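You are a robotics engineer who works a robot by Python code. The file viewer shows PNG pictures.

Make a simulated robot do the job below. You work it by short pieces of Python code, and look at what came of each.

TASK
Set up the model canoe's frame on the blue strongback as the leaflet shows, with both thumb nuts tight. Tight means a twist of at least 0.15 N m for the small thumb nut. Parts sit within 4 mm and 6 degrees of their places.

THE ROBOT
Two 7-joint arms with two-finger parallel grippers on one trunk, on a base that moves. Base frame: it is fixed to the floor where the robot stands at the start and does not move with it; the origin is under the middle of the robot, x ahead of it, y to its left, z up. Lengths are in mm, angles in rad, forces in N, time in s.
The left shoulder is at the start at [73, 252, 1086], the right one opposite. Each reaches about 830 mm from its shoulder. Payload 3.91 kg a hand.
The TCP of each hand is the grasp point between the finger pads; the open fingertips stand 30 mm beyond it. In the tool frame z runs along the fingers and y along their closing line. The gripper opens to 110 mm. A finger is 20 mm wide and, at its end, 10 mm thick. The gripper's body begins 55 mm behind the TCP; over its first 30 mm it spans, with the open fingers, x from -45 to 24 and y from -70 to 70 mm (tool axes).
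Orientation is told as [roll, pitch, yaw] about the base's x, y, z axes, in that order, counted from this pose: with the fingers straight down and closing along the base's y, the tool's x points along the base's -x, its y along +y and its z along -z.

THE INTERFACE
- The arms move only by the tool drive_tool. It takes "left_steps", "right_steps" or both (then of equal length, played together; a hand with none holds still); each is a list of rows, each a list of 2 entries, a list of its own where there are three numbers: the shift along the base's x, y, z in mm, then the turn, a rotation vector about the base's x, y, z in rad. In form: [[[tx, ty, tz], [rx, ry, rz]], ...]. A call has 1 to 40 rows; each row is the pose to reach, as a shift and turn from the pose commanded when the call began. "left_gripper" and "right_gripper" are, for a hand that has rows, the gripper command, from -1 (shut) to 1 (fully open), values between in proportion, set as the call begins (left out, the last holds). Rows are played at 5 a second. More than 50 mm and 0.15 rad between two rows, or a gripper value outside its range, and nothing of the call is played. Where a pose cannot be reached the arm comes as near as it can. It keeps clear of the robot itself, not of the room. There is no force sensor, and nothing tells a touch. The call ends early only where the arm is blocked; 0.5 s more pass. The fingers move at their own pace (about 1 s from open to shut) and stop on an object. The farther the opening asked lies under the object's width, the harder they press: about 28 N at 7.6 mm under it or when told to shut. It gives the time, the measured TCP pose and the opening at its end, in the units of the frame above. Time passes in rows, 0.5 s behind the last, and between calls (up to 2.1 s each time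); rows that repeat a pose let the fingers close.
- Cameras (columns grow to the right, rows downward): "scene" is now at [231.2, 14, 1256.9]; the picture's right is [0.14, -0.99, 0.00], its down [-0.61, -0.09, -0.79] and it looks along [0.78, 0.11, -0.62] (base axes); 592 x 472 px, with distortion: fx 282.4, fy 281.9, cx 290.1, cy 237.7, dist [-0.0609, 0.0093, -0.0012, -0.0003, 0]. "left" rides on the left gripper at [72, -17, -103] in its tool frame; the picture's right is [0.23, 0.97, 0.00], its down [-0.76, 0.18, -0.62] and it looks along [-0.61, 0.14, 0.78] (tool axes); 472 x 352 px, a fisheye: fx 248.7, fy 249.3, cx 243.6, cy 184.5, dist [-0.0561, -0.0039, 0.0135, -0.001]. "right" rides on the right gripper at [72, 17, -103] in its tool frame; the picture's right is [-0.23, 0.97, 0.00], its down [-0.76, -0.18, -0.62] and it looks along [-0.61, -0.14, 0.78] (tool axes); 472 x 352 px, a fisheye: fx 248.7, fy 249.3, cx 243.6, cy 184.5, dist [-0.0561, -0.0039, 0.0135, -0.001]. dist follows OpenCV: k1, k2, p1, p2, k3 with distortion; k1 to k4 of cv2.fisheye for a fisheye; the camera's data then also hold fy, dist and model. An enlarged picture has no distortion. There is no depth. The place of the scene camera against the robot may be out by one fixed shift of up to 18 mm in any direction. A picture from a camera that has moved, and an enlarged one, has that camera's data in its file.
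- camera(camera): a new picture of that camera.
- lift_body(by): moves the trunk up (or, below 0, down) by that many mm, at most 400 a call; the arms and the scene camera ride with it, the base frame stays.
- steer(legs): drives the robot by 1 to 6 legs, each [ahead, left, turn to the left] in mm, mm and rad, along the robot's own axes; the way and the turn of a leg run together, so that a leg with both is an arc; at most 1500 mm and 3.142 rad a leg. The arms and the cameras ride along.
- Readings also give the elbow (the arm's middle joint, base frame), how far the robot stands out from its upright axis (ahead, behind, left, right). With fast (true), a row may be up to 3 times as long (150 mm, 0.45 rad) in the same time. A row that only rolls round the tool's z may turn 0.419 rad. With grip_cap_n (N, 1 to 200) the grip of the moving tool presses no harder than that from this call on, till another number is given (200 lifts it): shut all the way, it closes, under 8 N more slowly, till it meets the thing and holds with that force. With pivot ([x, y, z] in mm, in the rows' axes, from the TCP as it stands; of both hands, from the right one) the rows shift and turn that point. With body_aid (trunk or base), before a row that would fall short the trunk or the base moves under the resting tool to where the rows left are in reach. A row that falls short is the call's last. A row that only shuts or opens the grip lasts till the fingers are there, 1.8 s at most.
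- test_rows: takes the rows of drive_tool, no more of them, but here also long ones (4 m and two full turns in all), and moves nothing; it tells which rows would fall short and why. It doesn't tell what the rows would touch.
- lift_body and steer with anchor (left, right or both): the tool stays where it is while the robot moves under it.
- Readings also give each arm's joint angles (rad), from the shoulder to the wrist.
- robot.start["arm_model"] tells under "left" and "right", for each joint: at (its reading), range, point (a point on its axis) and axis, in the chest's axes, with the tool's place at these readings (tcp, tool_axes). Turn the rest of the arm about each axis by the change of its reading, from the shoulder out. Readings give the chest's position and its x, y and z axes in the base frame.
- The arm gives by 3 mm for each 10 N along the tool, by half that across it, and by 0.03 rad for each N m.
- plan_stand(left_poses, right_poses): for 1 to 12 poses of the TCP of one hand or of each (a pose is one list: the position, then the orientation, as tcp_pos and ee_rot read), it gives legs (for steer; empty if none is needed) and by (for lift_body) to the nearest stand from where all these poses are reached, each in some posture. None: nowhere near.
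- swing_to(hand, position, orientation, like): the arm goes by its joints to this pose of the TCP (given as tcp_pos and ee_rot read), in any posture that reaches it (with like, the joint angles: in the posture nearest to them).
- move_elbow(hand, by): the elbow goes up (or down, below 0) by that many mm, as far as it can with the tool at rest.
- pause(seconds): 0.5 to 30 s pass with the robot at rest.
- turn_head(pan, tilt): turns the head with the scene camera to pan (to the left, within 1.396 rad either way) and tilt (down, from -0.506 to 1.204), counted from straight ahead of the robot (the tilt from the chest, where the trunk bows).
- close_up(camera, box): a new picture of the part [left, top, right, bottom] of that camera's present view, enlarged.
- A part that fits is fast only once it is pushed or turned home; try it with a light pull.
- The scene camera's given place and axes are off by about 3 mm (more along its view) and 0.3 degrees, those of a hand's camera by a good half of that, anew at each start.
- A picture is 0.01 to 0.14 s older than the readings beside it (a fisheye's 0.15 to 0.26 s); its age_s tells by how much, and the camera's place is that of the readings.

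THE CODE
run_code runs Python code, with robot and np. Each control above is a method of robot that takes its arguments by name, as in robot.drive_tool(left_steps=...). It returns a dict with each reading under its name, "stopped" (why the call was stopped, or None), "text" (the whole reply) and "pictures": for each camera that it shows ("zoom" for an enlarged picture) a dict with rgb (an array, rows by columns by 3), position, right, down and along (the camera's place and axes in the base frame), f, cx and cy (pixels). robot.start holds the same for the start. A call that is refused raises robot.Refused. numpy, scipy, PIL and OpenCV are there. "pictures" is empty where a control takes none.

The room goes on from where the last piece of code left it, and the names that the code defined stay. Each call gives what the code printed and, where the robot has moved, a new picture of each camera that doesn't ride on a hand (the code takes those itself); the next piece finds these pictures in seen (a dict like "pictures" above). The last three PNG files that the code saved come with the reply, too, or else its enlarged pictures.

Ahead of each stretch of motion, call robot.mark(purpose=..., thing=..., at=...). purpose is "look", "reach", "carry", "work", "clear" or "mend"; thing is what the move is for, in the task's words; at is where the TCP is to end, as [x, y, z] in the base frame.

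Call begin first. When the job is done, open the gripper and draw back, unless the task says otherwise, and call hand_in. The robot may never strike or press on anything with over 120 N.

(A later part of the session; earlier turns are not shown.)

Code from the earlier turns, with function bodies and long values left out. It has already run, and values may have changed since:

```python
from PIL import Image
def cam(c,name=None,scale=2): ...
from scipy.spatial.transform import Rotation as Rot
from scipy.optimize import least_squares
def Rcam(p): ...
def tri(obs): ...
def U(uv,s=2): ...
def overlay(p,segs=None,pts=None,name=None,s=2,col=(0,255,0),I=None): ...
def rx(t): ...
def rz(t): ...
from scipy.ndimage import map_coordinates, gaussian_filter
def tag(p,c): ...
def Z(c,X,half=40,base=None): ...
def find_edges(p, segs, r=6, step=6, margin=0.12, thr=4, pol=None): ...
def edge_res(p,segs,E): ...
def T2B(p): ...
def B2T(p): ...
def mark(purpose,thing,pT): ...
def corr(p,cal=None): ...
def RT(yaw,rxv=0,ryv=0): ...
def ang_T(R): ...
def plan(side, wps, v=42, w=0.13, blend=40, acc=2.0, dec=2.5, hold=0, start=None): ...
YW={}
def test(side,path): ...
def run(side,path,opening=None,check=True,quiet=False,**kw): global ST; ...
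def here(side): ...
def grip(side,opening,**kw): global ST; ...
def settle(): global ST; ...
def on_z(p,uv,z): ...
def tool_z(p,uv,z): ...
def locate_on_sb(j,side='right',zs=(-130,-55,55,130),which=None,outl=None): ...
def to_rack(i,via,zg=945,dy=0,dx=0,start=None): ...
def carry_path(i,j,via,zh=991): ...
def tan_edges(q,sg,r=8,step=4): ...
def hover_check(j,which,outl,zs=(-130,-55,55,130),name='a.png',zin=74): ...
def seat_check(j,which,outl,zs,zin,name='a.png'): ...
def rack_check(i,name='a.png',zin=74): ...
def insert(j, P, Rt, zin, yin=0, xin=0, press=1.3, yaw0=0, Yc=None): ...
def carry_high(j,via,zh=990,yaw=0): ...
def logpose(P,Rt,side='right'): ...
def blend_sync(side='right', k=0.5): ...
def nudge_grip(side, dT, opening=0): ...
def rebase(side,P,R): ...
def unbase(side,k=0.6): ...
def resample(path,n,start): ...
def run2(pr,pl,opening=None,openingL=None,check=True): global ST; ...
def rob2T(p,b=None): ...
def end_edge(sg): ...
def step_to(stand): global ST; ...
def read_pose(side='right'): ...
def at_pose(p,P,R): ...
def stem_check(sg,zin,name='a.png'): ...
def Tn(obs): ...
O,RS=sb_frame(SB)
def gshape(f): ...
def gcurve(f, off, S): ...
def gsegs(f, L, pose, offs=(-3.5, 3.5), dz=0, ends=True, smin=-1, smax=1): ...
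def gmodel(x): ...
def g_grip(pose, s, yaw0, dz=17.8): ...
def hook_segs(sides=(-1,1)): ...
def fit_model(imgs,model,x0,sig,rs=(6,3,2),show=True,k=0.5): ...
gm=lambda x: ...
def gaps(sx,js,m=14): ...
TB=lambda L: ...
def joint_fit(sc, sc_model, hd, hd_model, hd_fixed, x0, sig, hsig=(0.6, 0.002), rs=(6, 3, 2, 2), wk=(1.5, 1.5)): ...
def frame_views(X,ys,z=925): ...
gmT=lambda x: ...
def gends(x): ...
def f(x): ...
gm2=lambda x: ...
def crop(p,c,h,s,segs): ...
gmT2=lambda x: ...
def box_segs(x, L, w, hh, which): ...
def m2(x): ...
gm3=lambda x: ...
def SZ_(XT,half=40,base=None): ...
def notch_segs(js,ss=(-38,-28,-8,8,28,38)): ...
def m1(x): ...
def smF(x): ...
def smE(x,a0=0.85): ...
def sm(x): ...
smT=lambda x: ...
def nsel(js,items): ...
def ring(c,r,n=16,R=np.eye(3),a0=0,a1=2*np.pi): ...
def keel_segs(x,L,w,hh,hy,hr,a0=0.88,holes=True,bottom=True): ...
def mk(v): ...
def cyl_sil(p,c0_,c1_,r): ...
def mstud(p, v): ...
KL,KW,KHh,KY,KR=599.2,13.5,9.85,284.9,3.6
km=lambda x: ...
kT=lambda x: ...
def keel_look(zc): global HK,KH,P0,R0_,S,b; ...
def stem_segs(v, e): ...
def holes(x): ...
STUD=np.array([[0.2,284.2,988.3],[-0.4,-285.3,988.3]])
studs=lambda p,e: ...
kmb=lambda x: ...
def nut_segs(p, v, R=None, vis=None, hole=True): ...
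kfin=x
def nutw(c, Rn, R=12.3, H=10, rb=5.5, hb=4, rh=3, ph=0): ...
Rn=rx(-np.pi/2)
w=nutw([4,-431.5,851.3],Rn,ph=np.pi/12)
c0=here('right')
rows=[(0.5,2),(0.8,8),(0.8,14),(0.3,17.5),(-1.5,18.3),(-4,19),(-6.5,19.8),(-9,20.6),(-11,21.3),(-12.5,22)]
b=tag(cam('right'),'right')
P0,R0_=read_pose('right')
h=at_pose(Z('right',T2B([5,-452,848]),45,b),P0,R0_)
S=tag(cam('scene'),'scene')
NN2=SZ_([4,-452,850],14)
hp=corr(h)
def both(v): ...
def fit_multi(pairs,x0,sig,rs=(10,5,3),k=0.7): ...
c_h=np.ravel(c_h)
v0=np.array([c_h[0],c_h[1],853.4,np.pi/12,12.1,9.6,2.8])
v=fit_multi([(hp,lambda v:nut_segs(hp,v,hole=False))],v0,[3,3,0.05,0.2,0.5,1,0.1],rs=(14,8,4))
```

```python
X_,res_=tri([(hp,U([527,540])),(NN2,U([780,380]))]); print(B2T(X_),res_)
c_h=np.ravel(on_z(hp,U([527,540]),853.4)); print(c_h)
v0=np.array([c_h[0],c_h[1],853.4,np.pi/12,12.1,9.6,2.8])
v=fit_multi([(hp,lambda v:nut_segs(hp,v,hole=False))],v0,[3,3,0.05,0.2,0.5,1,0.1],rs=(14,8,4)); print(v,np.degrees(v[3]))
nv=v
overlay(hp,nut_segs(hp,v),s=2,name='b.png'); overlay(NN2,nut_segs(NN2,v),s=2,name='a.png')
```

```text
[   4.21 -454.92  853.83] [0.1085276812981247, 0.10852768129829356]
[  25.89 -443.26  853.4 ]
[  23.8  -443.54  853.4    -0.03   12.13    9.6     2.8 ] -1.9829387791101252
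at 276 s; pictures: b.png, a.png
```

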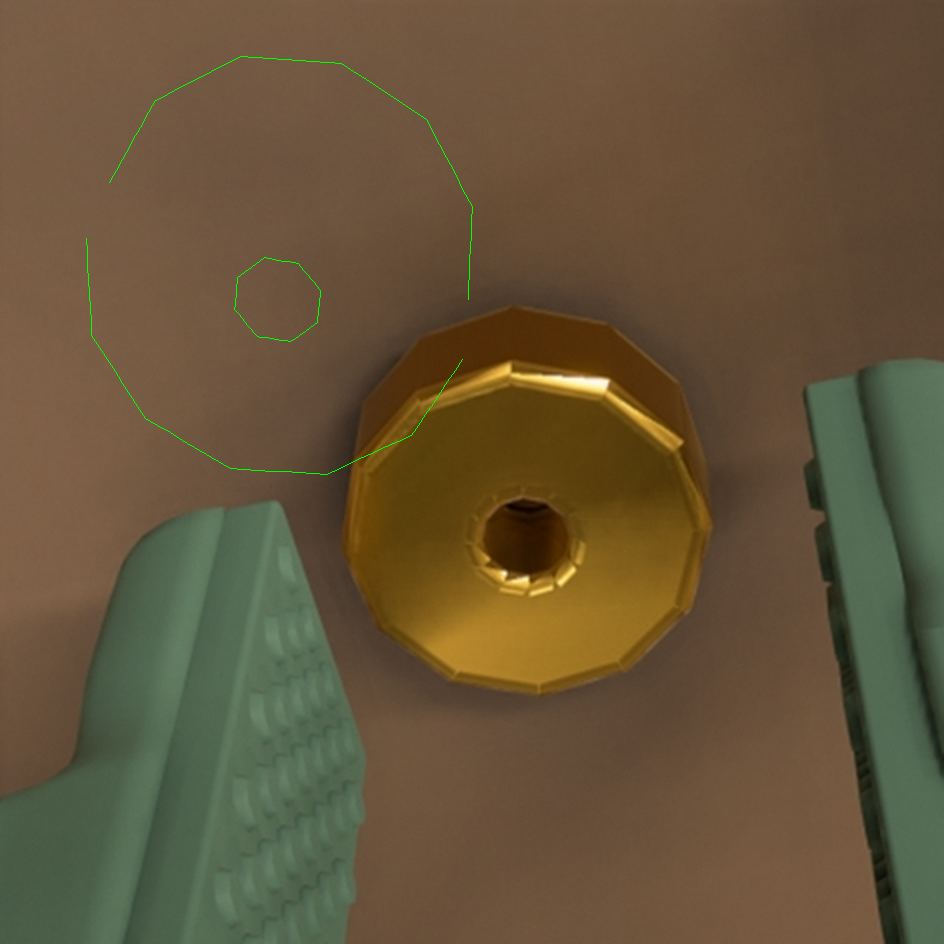

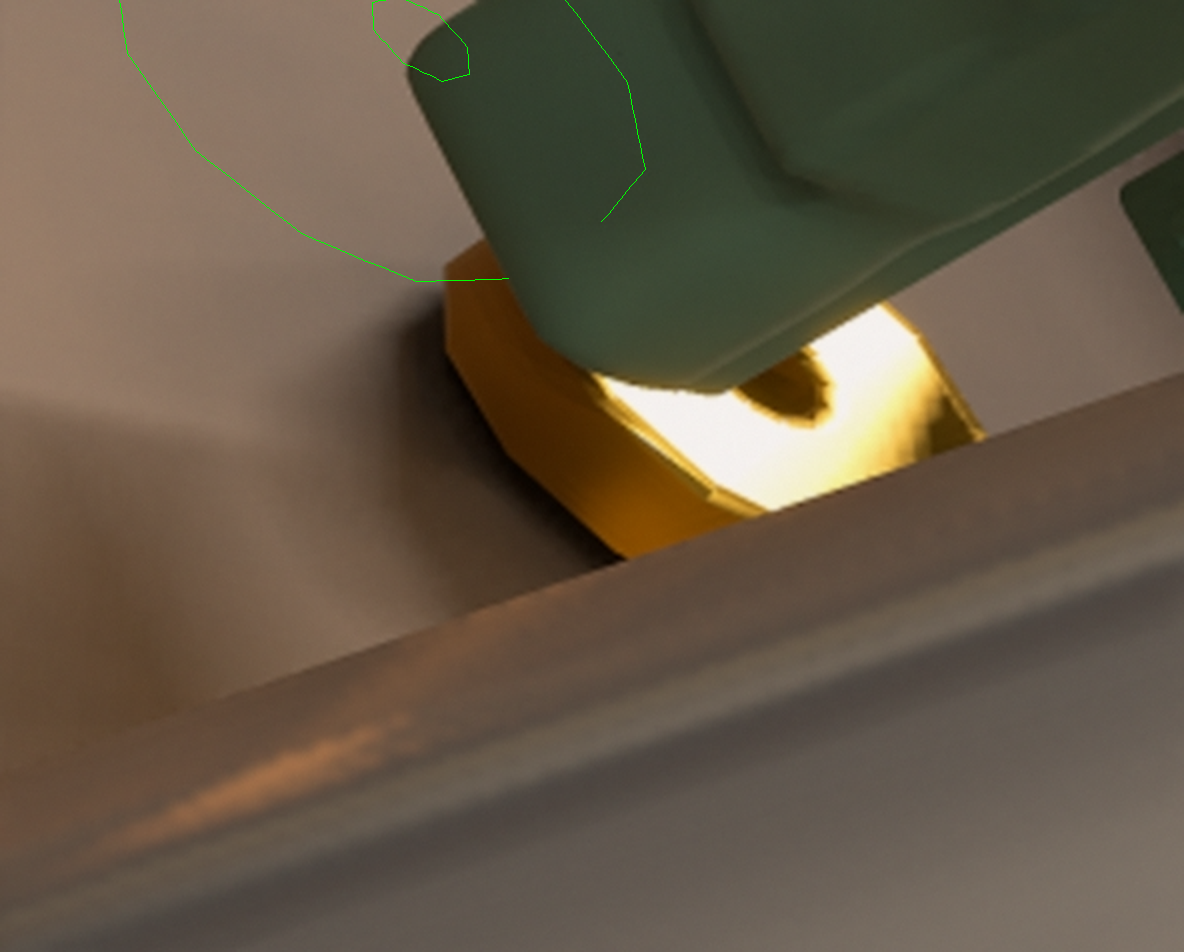

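```python
v0=np.array([4.3,-454.9,853.6,np.radians(11),12.1,9.6,2.8])
v=fit_multi([(hp,lambda v:nut_segs(hp,v,hole=False))],v0,[3,3,0.05,0.2,0.5,1,0.1],rs=(8,5,3)); print(v,np.degrees(v[3]))
nv=v
A=overlay(hp,nut_segs(hp,v),s=2); B=overlay(NN2,nut_segs(NN2,v),s=2)
W_=Image.new('RGB',(A.width+B.width,B.height)); W_.paste(A,(0,0)); W_.paste(B,(A.width,0)); W_.resize((1600,int(1600*W_.height/W_.width))).save('a.png')
```

```text
[   5.34 -454.94  853.6     0.37   12.35    6.42    2.8 ] 20.979275377113957
at 276 s; pictures: a.png
```

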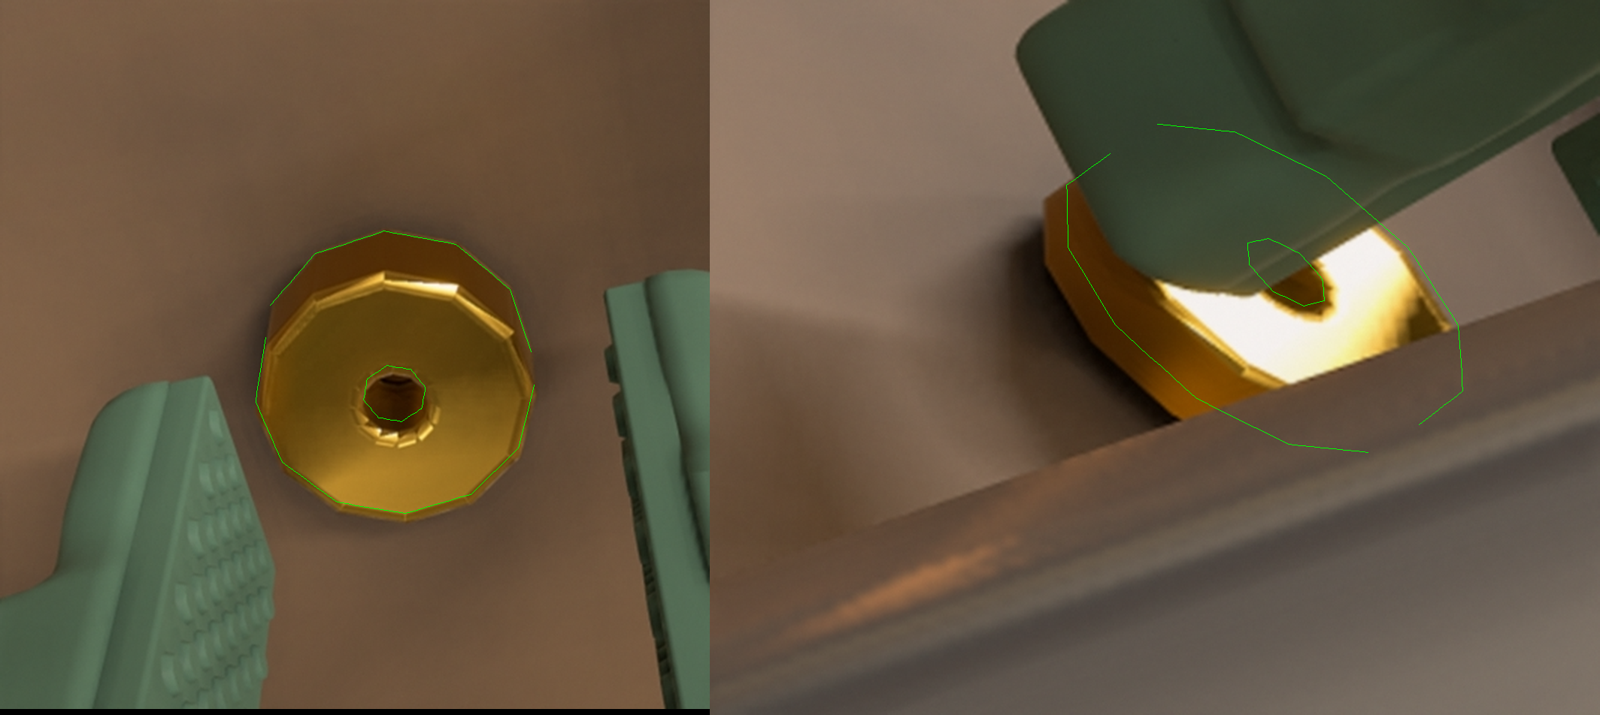

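```python
c0=here('right')
gp=np.array([4.4,-454.5,871.8,np.radians(186),0,0])
mark('reach','first thumb nut',gp[:3])
path=[c0+(gp-c0)*np.array([a,a,z,a,1,1]) for a,z in ((0.5,0.05),(1,0.25),(1,0.6),(1,0.88),(1,1))]
run('right',path,opening=36)
settle()
b=tag(cam('right'),'right'); P0,R0_=read_pose('right'); print(B2T(P0),np.array(ang_T(R0_)))
h=at_pose(Z('right',T2B([4.3,-455,848]),45,b),P0,R0_); hp=corr(h)
nv=np.array([4.3,-454.9,853.4,np.radians(21),12.3,9.3,2.8])
overlay(hp,nut_segs(hp,nv),s=2,name='b.png')
```

```text
t 277.4 stopped None | tcp [   5.04 -454.33  871.9 ] open 36.0 | q [ 1.52  1.87 -2.01  1.89  1.41 -0.92 -2.74] elbow [-223. -547. 1254.] chest z 1253.0
[   3.87 -454.69  871.88] [-3.03  0.    0.  ]
at 278 s; pictures: scene, b.png
```

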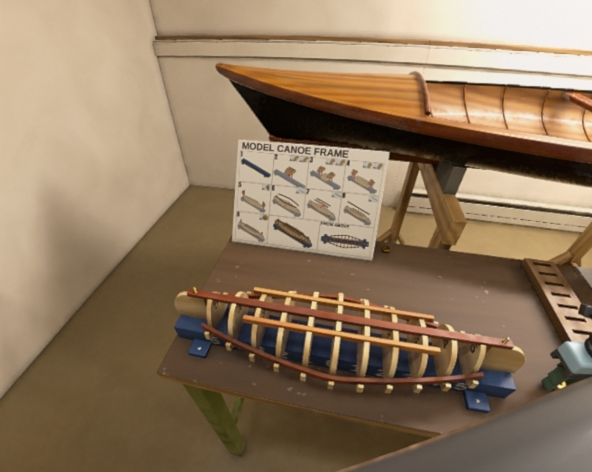

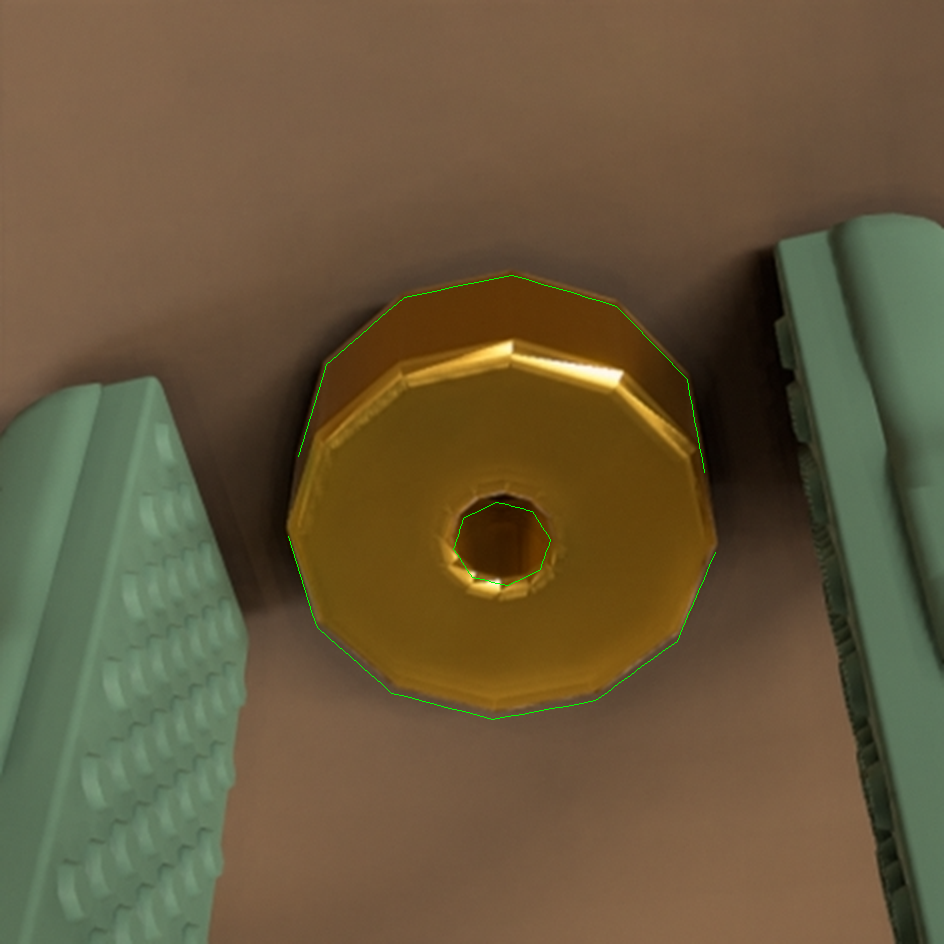

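```python
c0=here('right')
hvN=np.array([-0.4,-284.8,1024.6,3.72,0,0])
path=plan('right',[[c0[0],c0[1],1060,c0[3]],[*hvN[:2],1060,hvN[3]],hvN],blend=[70,30],acc=2.5,dec=3.5,v=40)
print(len(path),test('right',path)); print(np.round(np.array(path)[:,:4],2))
mark('reach','first thumb nut',c0[:3])
grip('right',0)
b=tag(cam('right'),'right'); Pn,Rn_=read_pose('right'); print(B2T(Pn),np.array(ang_T(Rn_)))
HN0=at_pose(Z('right',T2B([4.3,-455,848]),45,b),Pn,Rn_)
overlay(corr(HN0),nut_segs(corr(HN0),nv),s=2,name='a.png')
```

```text
12 every row is in reach
[[   4.4  -454.5   879.63    3.25]
 [   4.4  -454.5   903.11    3.25]
 [   4.4  -454.5   942.25    3.25]
 [   4.4  -454.5   981.39    3.25]
 [   4.28 -450.19 1020.09    3.26]
 [   3.62 -426.79 1050.29    3.32]
 [   2.56 -389.28 1059.82    3.43]
 [   1.45 -350.16 1060.      3.54]
 [   0.34 -311.04 1059.86    3.65]
 [  -0.31 -288.1  1046.49    3.71]
 [  -0.4  -284.81 1030.19    3.72]
 [  -0.4  -284.8  1024.6     3.72]]
t 278.4 stopped None | tcp [   4.73 -453.77  871.7 ] open 23.4 | q [ 1.52  1.87 -2.01  1.89  1.41 -0.92 -2.75] elbow [-220. -547. 1254.] chest z 1253.1
[   3.87 -454.69  871.78] [-3.03  0.    0.  ]
at 278 s; pictures: scene, a.png
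```

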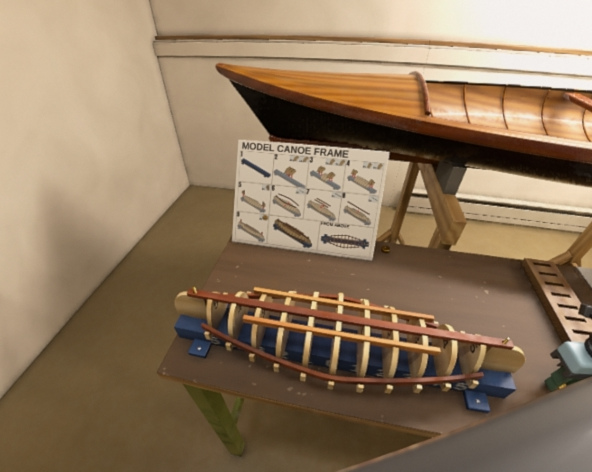

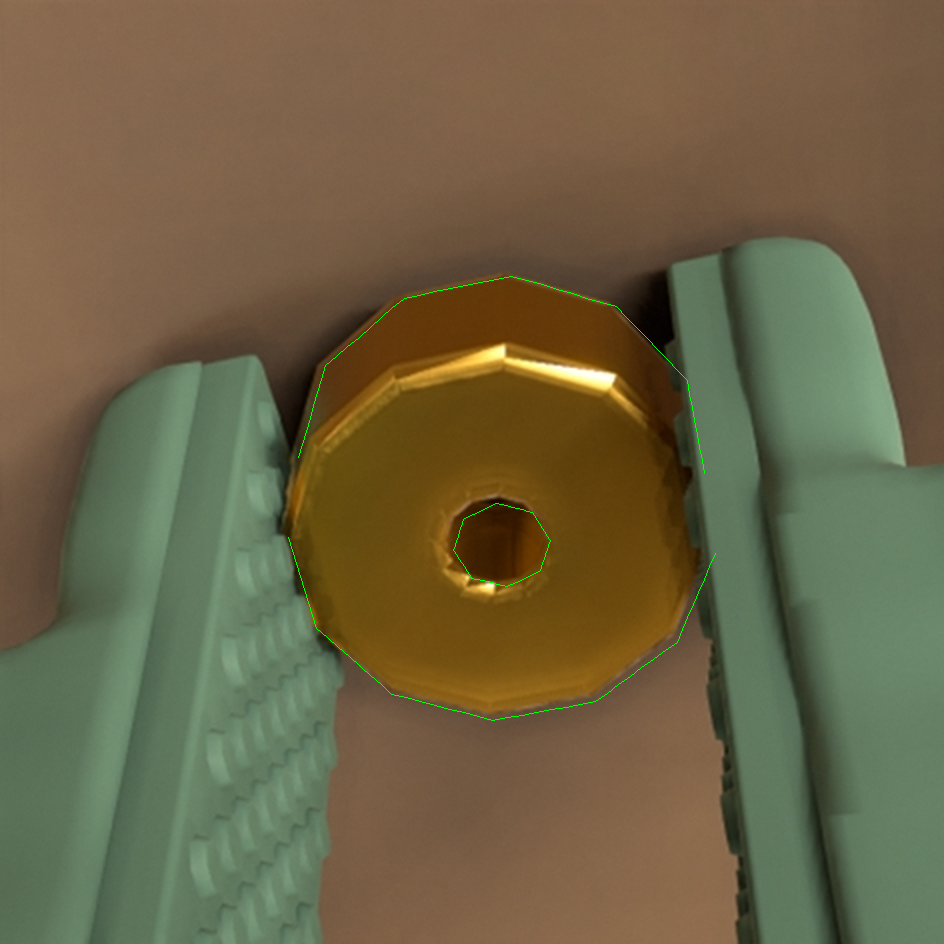

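```python
mark('carry','first thumb nut',[-0.4,-285,1019])
run('right',path)
settle()
def nut_look(e,zc,half_s=14,half_h=40):
    global S,b,P0,R0_,hp,sp
    S=tag(cam('scene'),'scene'); sp=SZ_([STUD[e][0],STUD[e][1],zc],half_s)
    b=tag(cam('right'),'right'); P0,R0_=read_pose('right'); a=np.array(ang_T(R0_)); a[0]=(a[0]-YW['right']+np.pi)%(2*np.pi)-np.pi
    print('read',B2T(P0),'err mrad',a*1000,'cmd',here('right')[:4])
    hp=corr(at_pose(Z('right',T2B([STUD[e][0],STUD[e][1],zc]),half_h,b),P0,R0_))
def show2(A,B,name='a.png',w=1900):
    W_=Image.new('RGB',(A.width+B.width,max(A.height,B.height))); W_.paste(A,(0,0)); W_.paste(B,(A.width,0)); W_.resize((w,int(w*W_.height/W_.width)),Image.LANCZOS).save(name)
nut_look(1,993)
ntool=Rn_.T@(T2B([4.55,-454.7,853.4])-Pn); print(ntool)
c=B2T(P0+R0_@ntool); print(c)
nw=nutw(c,np.eye(3),ph=YW['right']+np.pi/12,rb=6)
show2(overlay(hp,np.r_[nut_segs(hp,np.r_[c,YW['right']+np.pi/12,12.3,9.3,2.8]),studs(hp,1),kmb(kfin)],s=2),overlay(sp,np.r_[nut_segs(sp,np.r_[c,YW['right']+np.pi/12,12.3,9.3,2.8]),studs(sp,1)],s=2))
```

```text
t 281.3 stopped None | tcp [  -0.4  -286.93 1024.3 ] open 23.4 | q [ 1.49  1.75 -1.46  2.34  1.5  -1.43 -2.68] elbow [-178. -532. 1259.] chest z 1252.9
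read [  -0.51 -286.64 1024.96] err mrad [ 5.81 -0.14 -0.3 ] cmd [  -0.4  -284.8  1024.6     3.72]
[ 0.67  0.15 18.38]
[   0.14 -286.4  1006.59]
at 282 s; pictures: scene, a.png
```

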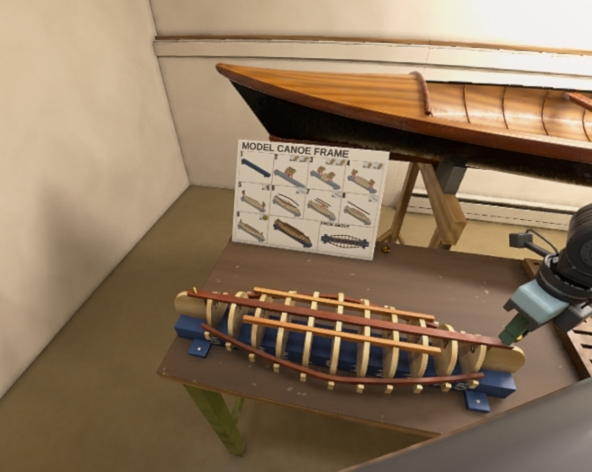

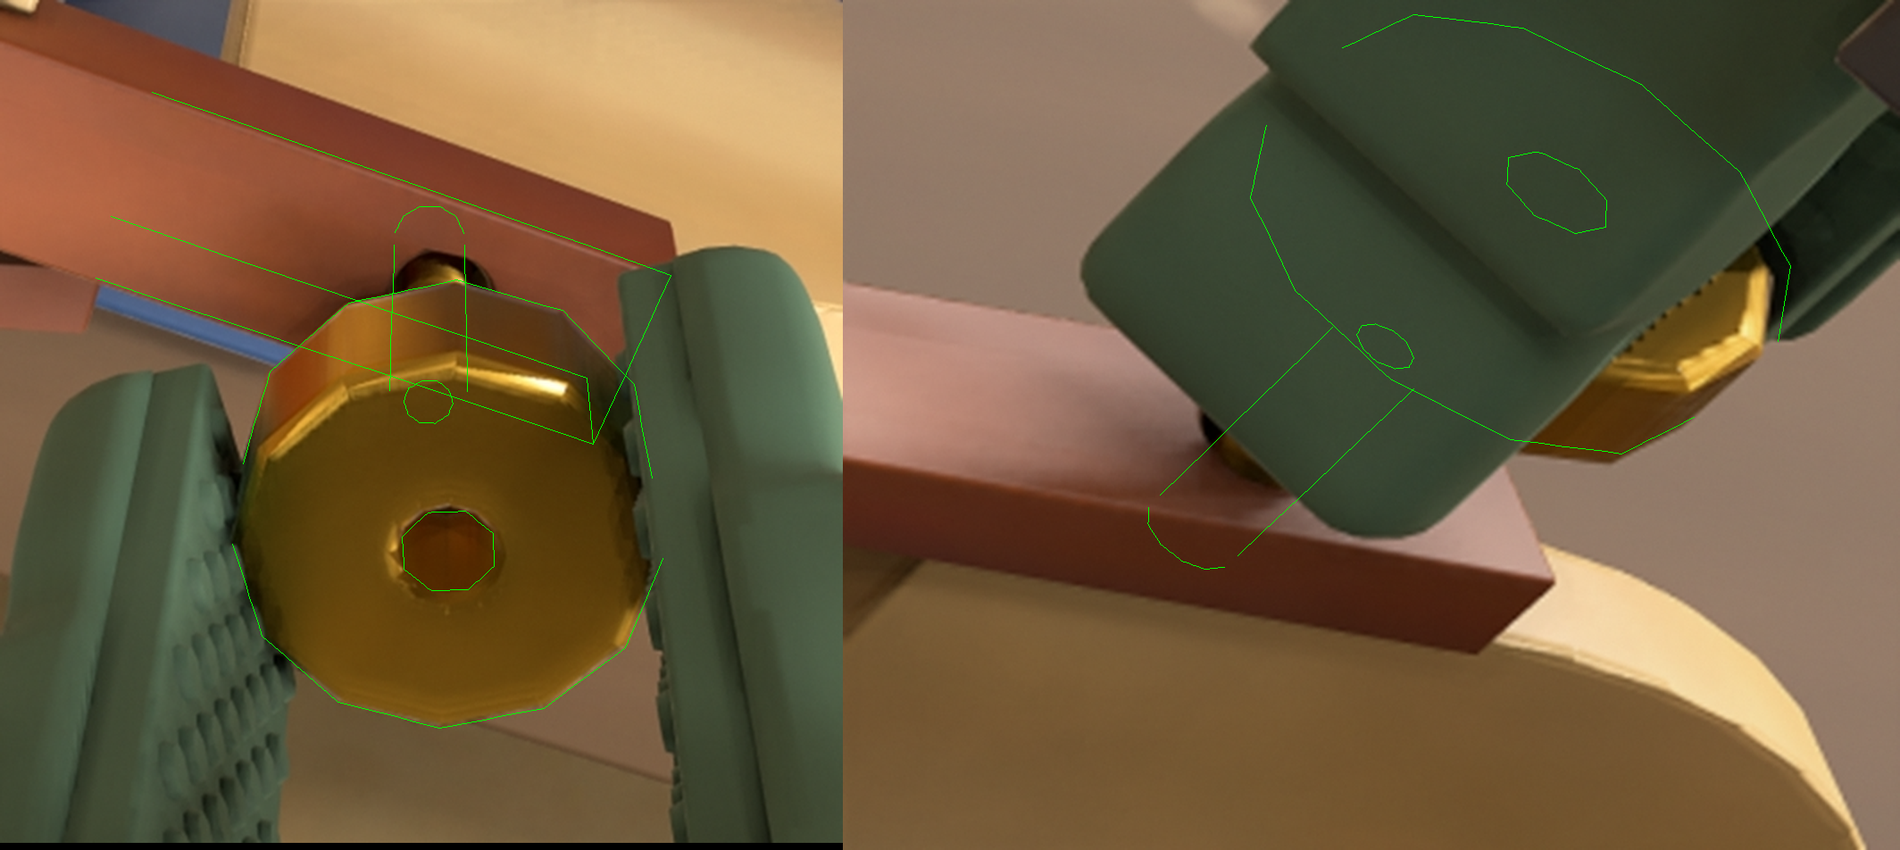

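```python
def keel_near(e,sides):
    s=1 if e==0 else -1; wh=[]
    for sd,lv,a,b_ in sides: wh.append(((sd,s*a/299.6,lv),(sd,s*b_/299.6,lv)))
    return box_segs(kfin,KL,KW,KHh,wh)
hp2=corr(at_pose(Z('right',T2B([0,-270,975]),75,b),P0,R0_))
fixed=np.r_[keel_near(1,[(1,0,258,296),(1,1,258,298),(-1,0,257,274)]),box_segs(kfin,KL,KW,KHh,[((1,-1,0),(1,-1,1))]),notch_segs((-5,),ss=(8,))[:1]]
holeR=lambda e,x=None:(kfin[:3]+rz(kfin[3])@[0,(1 if e==0 else -1)*KY,0])
def tool_fit(hps,fixed,sp,sc_vis,ph,sg=(0.7,0.002)):
    sgv=np.r_[[sg[0]]*3,[sg[1]]*3]; z=np.zeros(6)
    def pose(z): return P0+RS@z[:3],Rot.from_rotvec(RS@z[3:]).as_matrix()@R0_
    def hc(p,z):
        q=dict(p); P,R=pose(z); dR=R@R0_.T; q['position']=P+dR@(p['position']-P0); q['right'],q['down'],q['along']=Rcam(p)@dR.T; return q
    def nm(z):
        P,R=pose(z); c=B2T(P+R@ntool); return nut_segs(sp,np.r_[c,ph,12.35,9.5,2.8],vis=lambda A,B:sc_vis(A-c,B-c),hole=False)
    for p in hps+[sp]:
        if 'g' not in p: p['g']=gaussian_filter(p['rgb'].astype(np.float32),(0.6,0.6,0))
    for r in (10,6,4):
        Eh=[find_edges(hc(p,z),fixed,r=r,step=10,margin=0.1) for p in hps]; Es=find_edges(sp,nm(z),r=r,step=8,margin=0.2)
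        def f(z):
            v=np.concatenate([edge_res(hc(p,z),fixed,E)/2.5 for p,E in zip(hps,Eh)]+([edge_res(sp,nm(z),Es)/3] if len(Es) else []))
            return np.r_[z/sgv,np.arcsinh(v*3)/3]
        s=least_squares(f,z,x_scale=sgv); z=s.x
    P,R=pose(z); return z,P,R,[hc(p,z) for p in hps],nm(z)
def vis1(A,B):
    m=(A+B)/2; d=B2T(sp['position'])-STUD[1]; d=d[:2]/np.linalg.norm(d[:2]); lat=np.cross(d,m[:2]); return lat>9 and m[2]<-5
z,P,R,hq,nm_=tool_fit([hp2,hp],fixed,sp,vis1,YW['right']+np.pi/12-0.01)
print(z[:3],z[3:]*1000); c=B2T(P+R@ntool); print('nut',c,'offset from stud',c-STUD[1],'tcp',B2T(P))
show2(overlay(hq[0],np.r_[fixed,ring(holeR(1),KR),studs(hq[0],1)],s=2),overlay(sp,np.r_[nm_,studs(sp,1)],s=2))
```

```text
[-0.06  0.18 -0.55] [ 0.32 -0.73  0.17]
nut [   0.09 -286.21 1006.04] offset from stud [ 0.49 -0.91 17.74] tcp [  -0.57 -286.46 1024.41]
at 282 s; pictures: a.png
```

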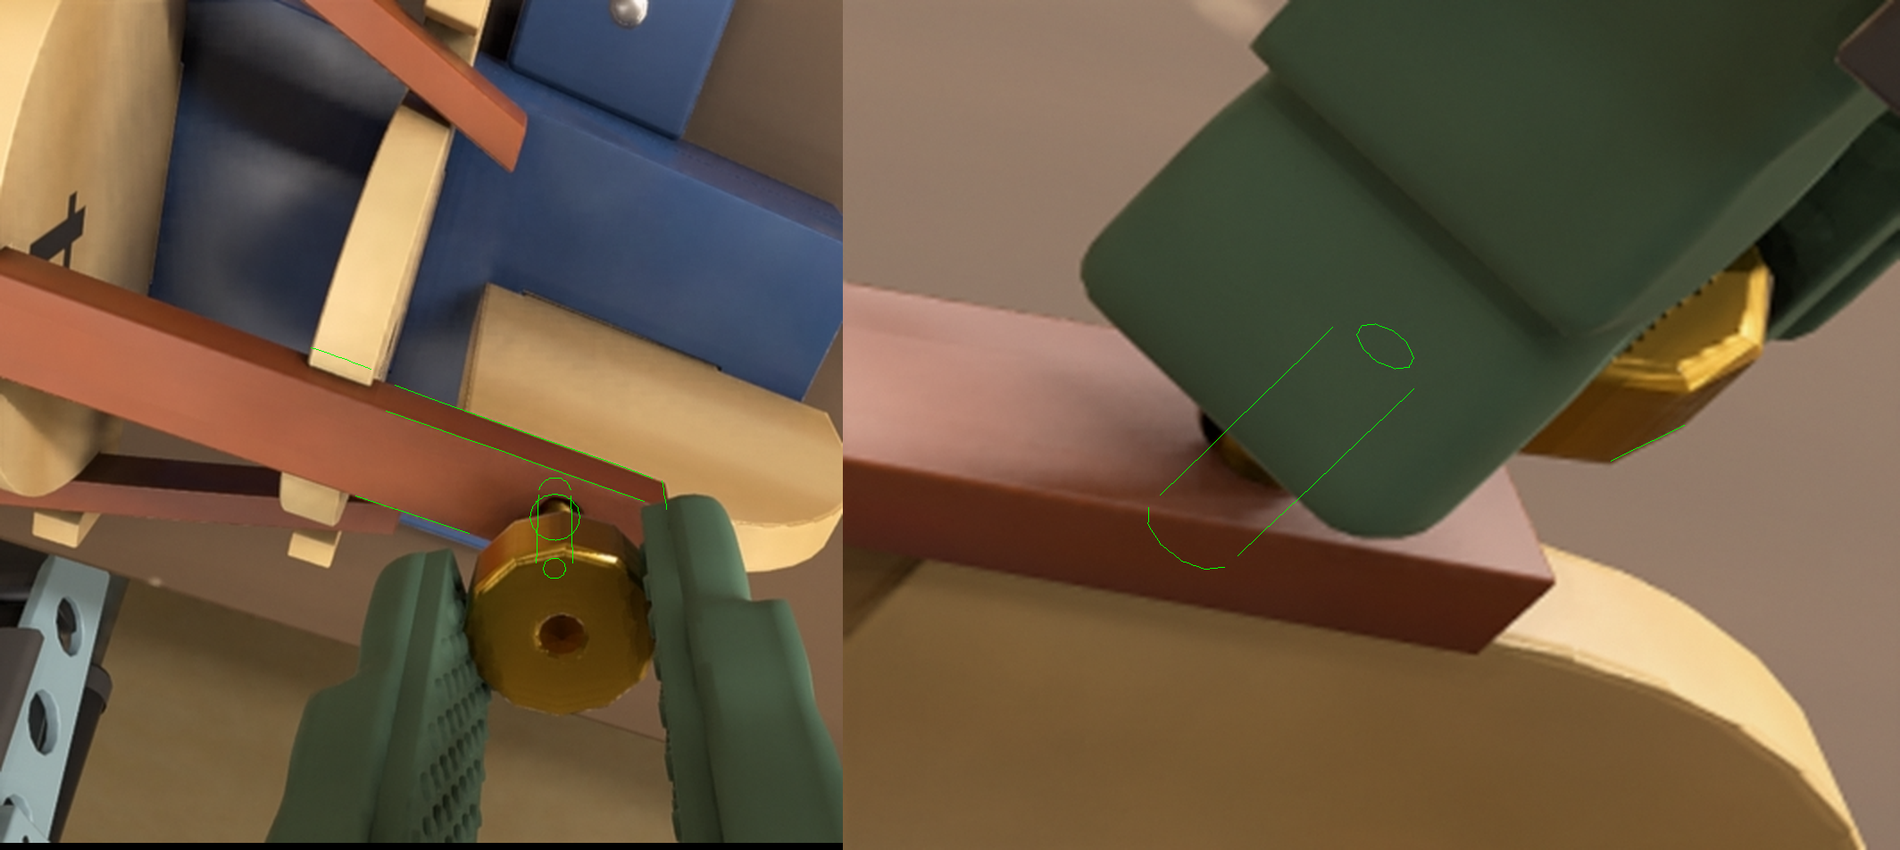

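```python
c0=here('right')
mark('carry','first thumb nut',c0[:3]+[-0.4,0.8,-7])
run('right',[c0+np.array([-0.4,0.8,dz,0,0,0]) for dz in (-0.8,-2.5,-4.2,-5.7,-7)])
settle()
nut_look(1,990)
hp2=corr(at_pose(Z('right',T2B([0,-270,975]),75,b),P0,R0_))
def vis1(A,B):
    m=(A+B)/2; d=B2T(sp['position'])-STUD[1]; d=d[:2]/np.linalg.norm(d[:2]); lat=d[0]*m[1]-d[1]*m[0]; return lat>7 and m[2]<-5
z,P,R,hq,nm_=tool_fit([hp2,hp],fixed,sp,vis1,YW['right']+np.pi/12-0.01)
print(z[:3],z[3:]*1000); c=B2T(P+R@ntool); print('nut',c,'offset from stud',c-STUD[1],'tcp',B2T(P))
show2(overlay(hq[1],np.r_[fixed,nut_segs(hq[1],np.r_[c,YW['right']+np.pi/12,12.3,9.3,2.8])],s=2),overlay(sp,np.r_[nm_,studs(sp,1)],s=2))
```

```text
t 283.0 stopped None | tcp [  -0.96 -284.86 1017.3 ] open 23.4 | q [ 1.48  1.75 -1.48  2.34  1.48 -1.42 -2.67] elbow [-176. -533. 1261.] chest z 1252.9
read [  -1.2  -284.9  1017.06] err mrad [ 6.66  0.39 -0.1 ] cmd [  -0.8  -284.   1017.6     3.72]
[ 0.29 -0.18  0.32] [ 0.4  -0.64  0.71]
nut [  -0.25 -284.82  999.  ] offset from stud [ 0.15  0.48 10.7 ] tcp [  -0.91 -285.08 1017.38]
at 284 s; pictures: scene, a.png
```

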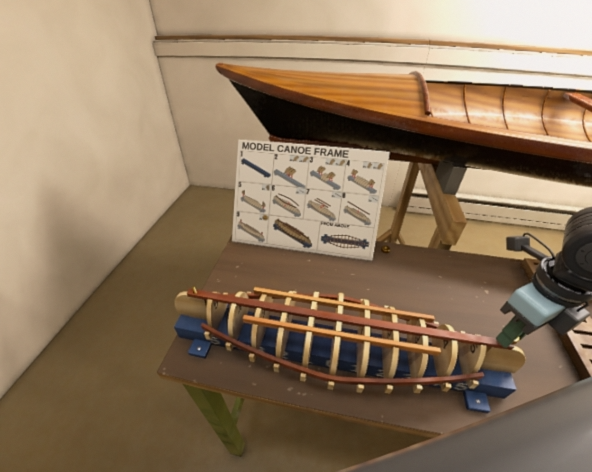

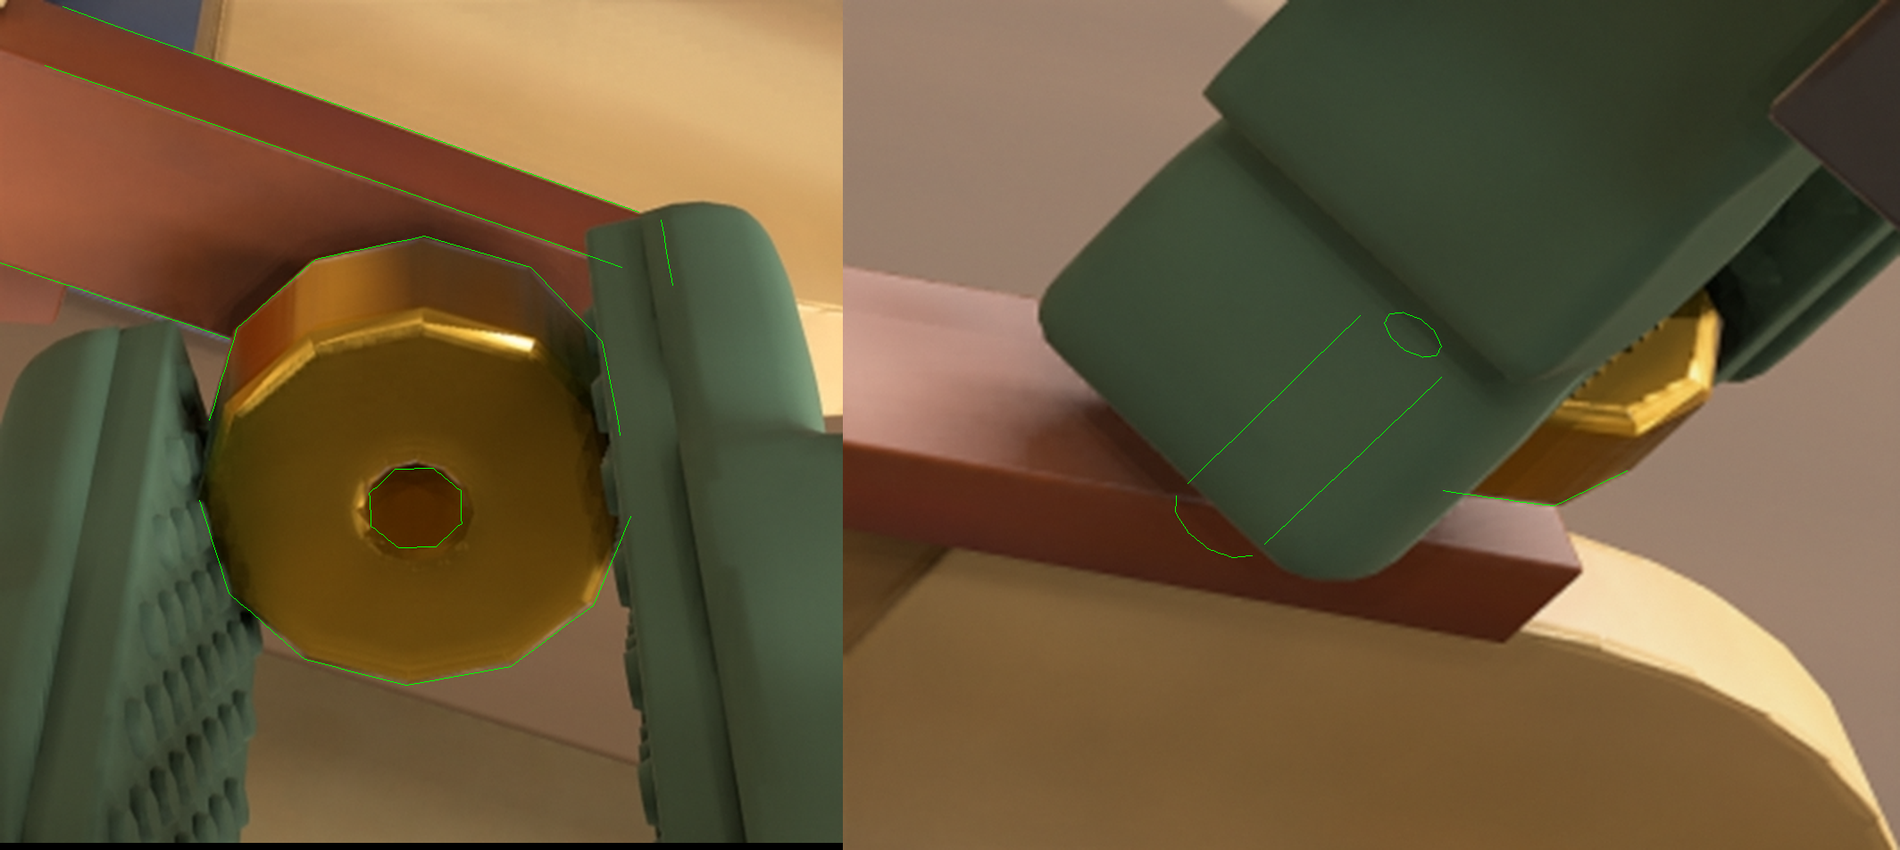

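```python
c0=here('right')
mark('carry','first thumb nut',c0[:3]+[0,-0.2,-3.5])
run('right',[c0+np.array([0,-0.2,dz,0,0,0]) for dz in (-1.3,-2.5,-3.5)])
settle()
def nut_state(e=1):
    global hp2,z,P,R,hq,nm_,c
    nut_look(e,990)
    hp2=corr(at_pose(Z('right',T2B([0,-270,975]),75,b),P0,R0_))
    z,P,R,hq,nm_=tool_fit([hp2,hp],fixed,sp,vis1,YW['right']+np.pi/12-0.01)
    c=B2T(P+R@ntool); print('nut',c,'offset from stud',c-STUD[1],'tcp',B2T(P))
    show2(overlay(hq[1],np.r_[fixed,nut_segs(hq[1],np.r_[c,YW['right']+np.pi/12,12.3,9.3,2.8])],s=2),overlay(sp,np.r_[nm_,studs(sp,1)],s=2))
nut_state()
```

```text
t 284.4 stopped None | tcp [  -1.06 -284.06 1014.5 ] open 23.0 | q [ 1.47  1.74 -1.48  2.34  1.47 -1.4  -2.67] elbow [-174. -531. 1260.] chest z 1252.9
read [  -1.01 -284.65 1014.24] err mrad [ 6.31  0.04 -0.51] cmd [  -0.8  -284.2  1014.1     3.72]
nut [  -0.08 -284.68  995.06] offset from stud [0.32 0.62 6.76] tcp [  -0.74 -284.94 1013.43]
at 285 s; pictures: scene, a.png
```

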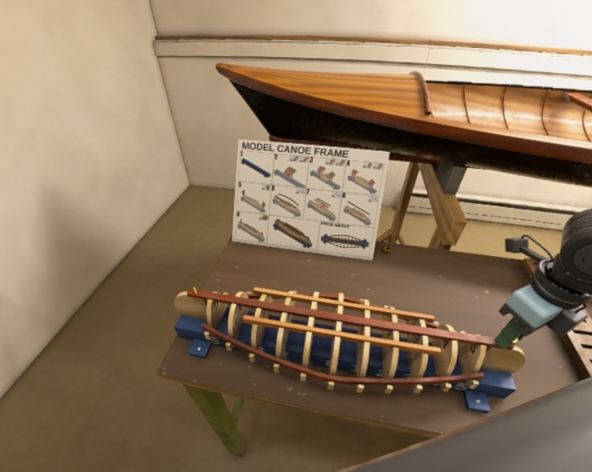

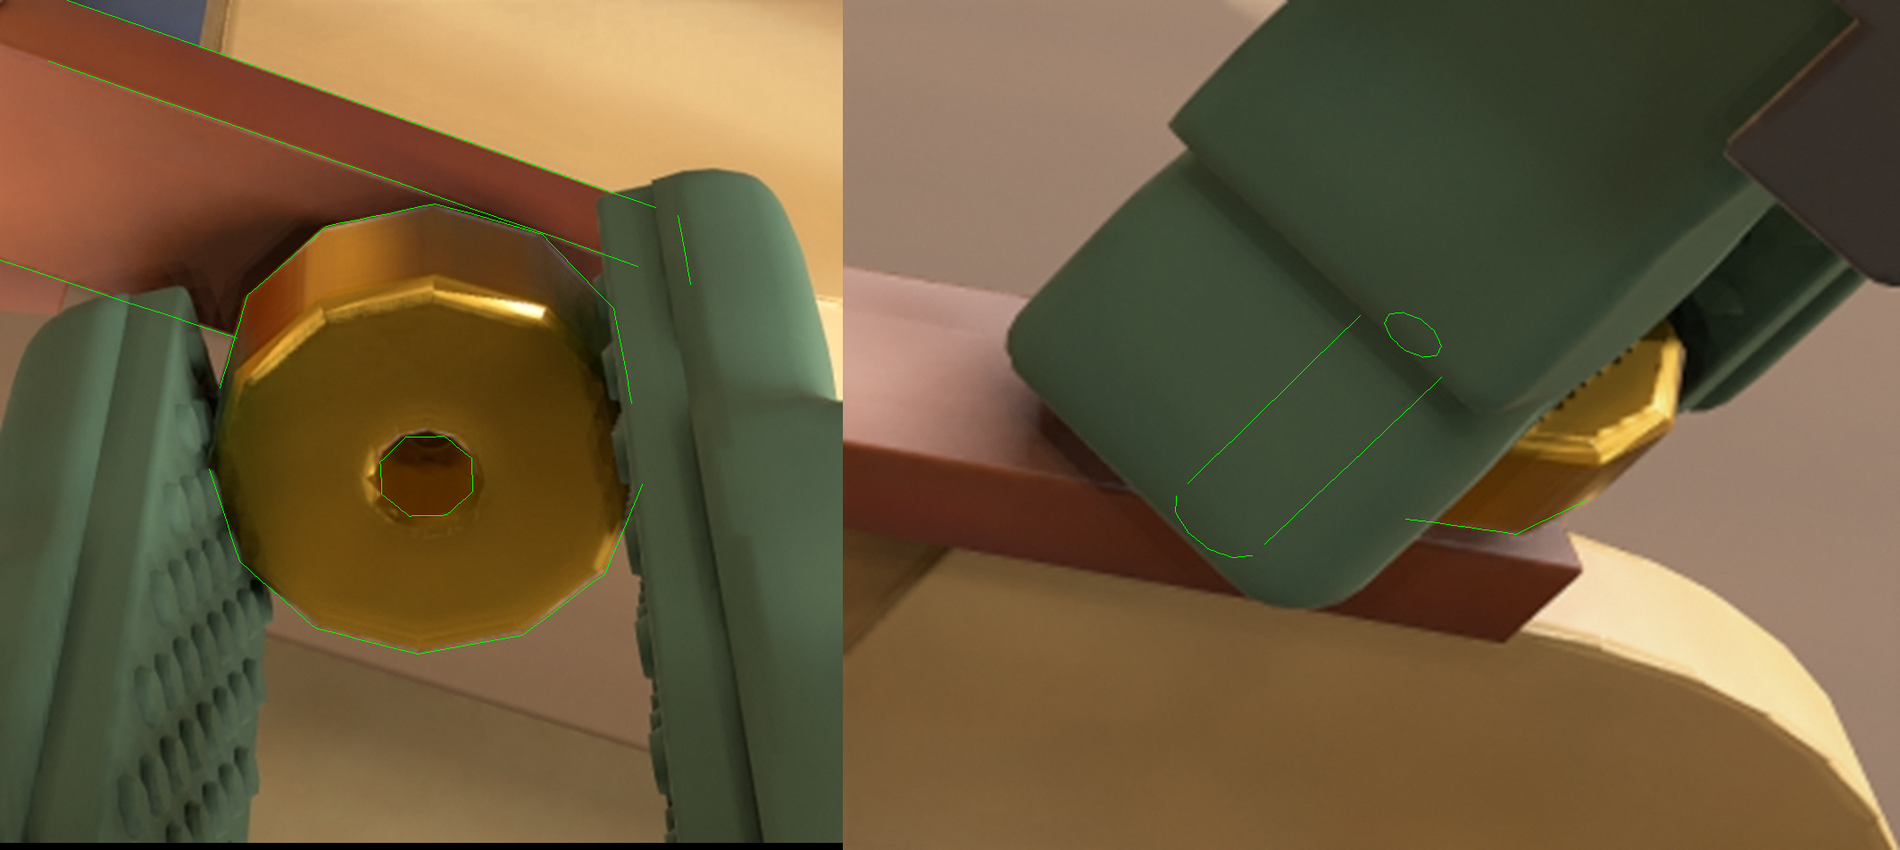

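```python
c0=here('right')
mark('carry','first thumb nut',c0[:3]+[-0.1,-0.2,-4.5])
run('right',[c0+np.array([-0.1,-0.2,dz,0,0,0]) for dz in (-1.5,-3,-4.5)])
settle()
nut_state()
```

```text
t 285.8 stopped None | tcp [  -0.58 -283.94 1011.3 ] open 23.0 | q [ 1.46  1.74 -1.49  2.34  1.46 -1.39 -2.67] elbow [-175. -534. 1257.] chest z 1252.9
read [  -0.59 -284.44 1011.39] err mrad [ 6.59  0.28 -0.46] cmd [  -0.9  -284.4  1009.6     3.72]
nut [   0.56 -283.5   992.84] offset from stud [0.96 1.8  4.54] tcp [  -0.1  -283.76 1011.21]
at 286 s; pictures: scene, a.png
```

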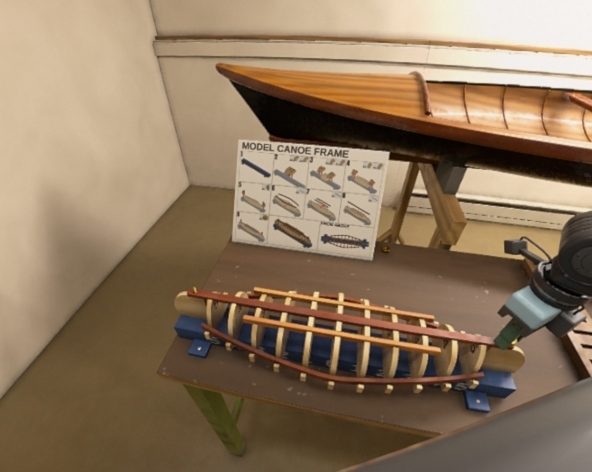

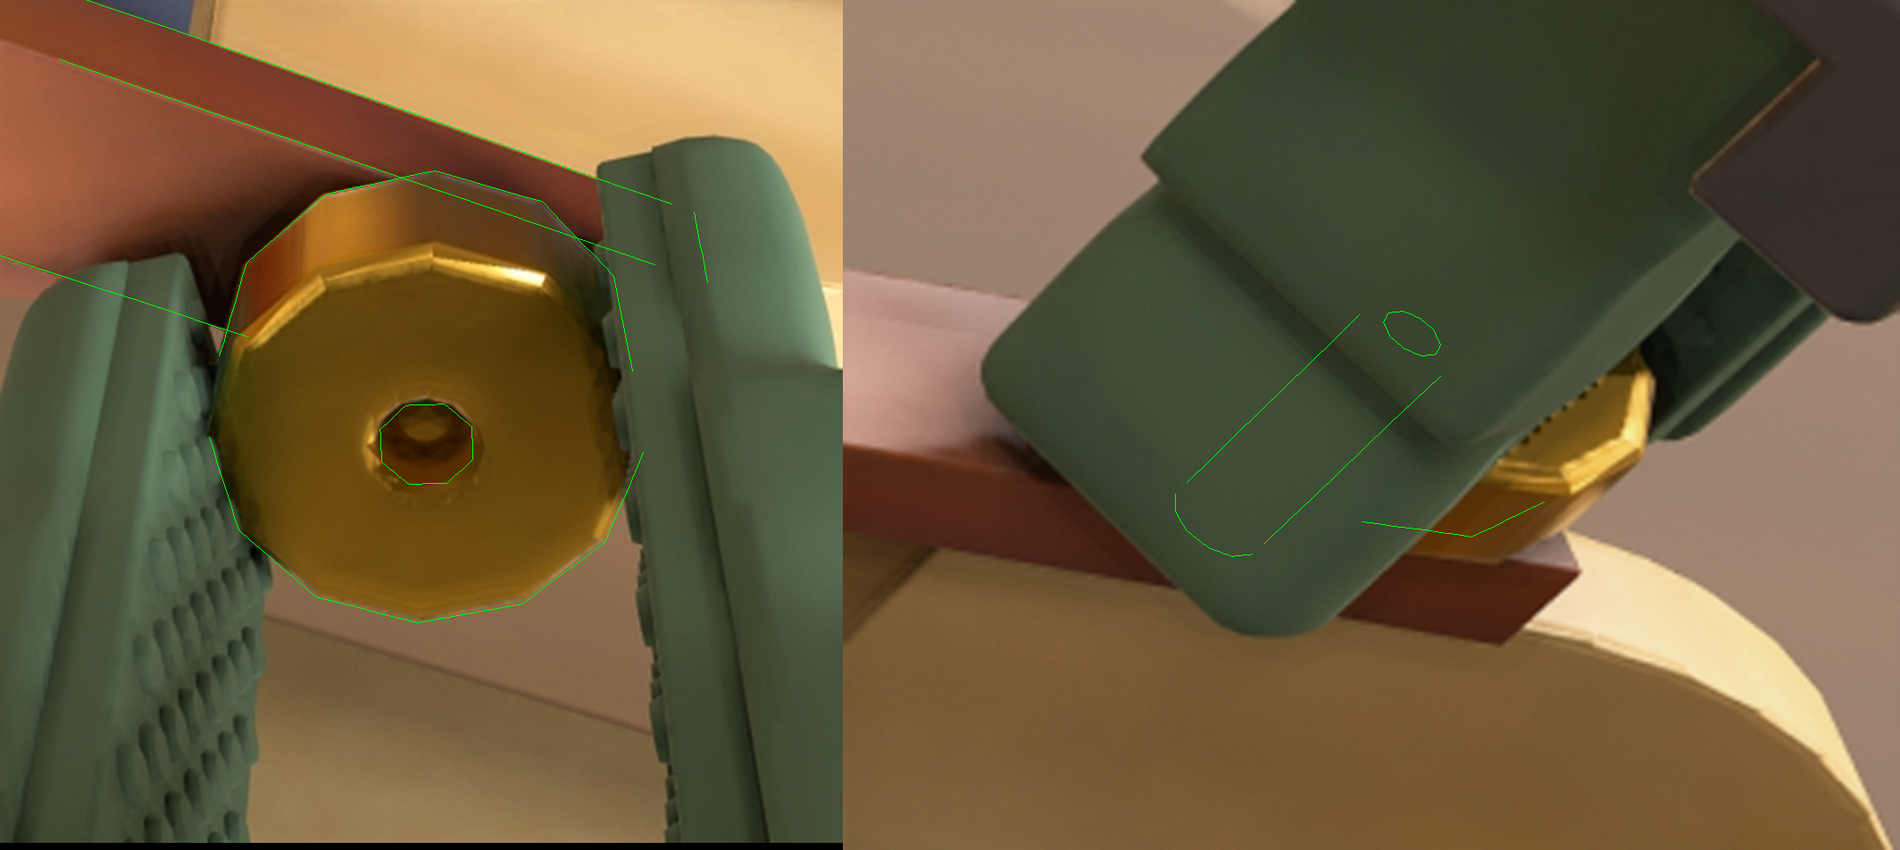

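```python
def roll_path(y0,y1,z0,z1,ctr,off=(0,0),w=0.41):
    L=abs(y1-y0)
    for n in range(1,60):
        t=np.arange(n)+0.5; s_=np.minimum(1,np.minimum(t/1.2,(n-t)/1.2))
        if s_.sum()*w>=L: break
    f=np.cumsum(s_)/s_.sum(); out=[]
    for a in f:
        y=y0+(y1-y0)*a; o=RS.T@(RT(y,0,0)@np.r_[off,0])
        out.append(np.array([ctr[0]-o[0],ctr[1]-o[1],z0+(z1-z0)*a,y,0,0]))
    return out
c0=here('right'); off=(0.55,0.1)
o=RS.T@(RT(c0[3],0,0)@np.r_[off,0]); ctrR=c0[:2]+o[:2]+[0.1,-0.1]; print(o,ctrR)
path=roll_path(c0[3],-1.75,c0[2],c0[2]-0.6,ctrR,off)
print(len(path),test('right',path))
mark('work','first thumb nut',[-0.4,-285.3,1009])
try:
    run('right',path,grip_cap_n=20)
except robot.Refused as e: print('refused',e)
settle()
nut_look(1,990)
show2(overlay(hp,None,s=2),overlay(sp,studs(sp,1),s=2))
```

```text
[0.52 0.22 0.  ] [  -0.28 -284.28]
15 right hand would fall short: row 9, 10, 11, 12, 13, 14, 15 (row 9: joint 7 at its end (1 is at the shoulder); short by 0.0 mm and 2.601 rad; another posture of the arm reaches the last pose; with body_aid the robot looks for a place from which the rows are in reach)
NOT RUN: right hand would fall short: row 9, 10, 11, 12, 13, 14, 15 (row 9: joint 7 at its end (1 is at the shoulder); short by 0.0 mm and 2.601 rad; another posture of the arm reaches the last pose; with body_aid the robot looks for a place from which the rows are in reach)
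Traceback (most recent call last):
  File "code156", line 17, in <module>
    run('right',path,grip_cap_n=20)
    ~~~^^^^^^^^^^^^^^^^^^^^^^^^^^^^
  File "code36", line 46, in run
    if 'every row' not in t: print('NOT RUN:',t); raise RuntimeError('reach')
                                                  ^^^^^^^^^^^^^^^^^^^^^^^^^^^
RuntimeError: reach
at 286 s; pictures: scene
```

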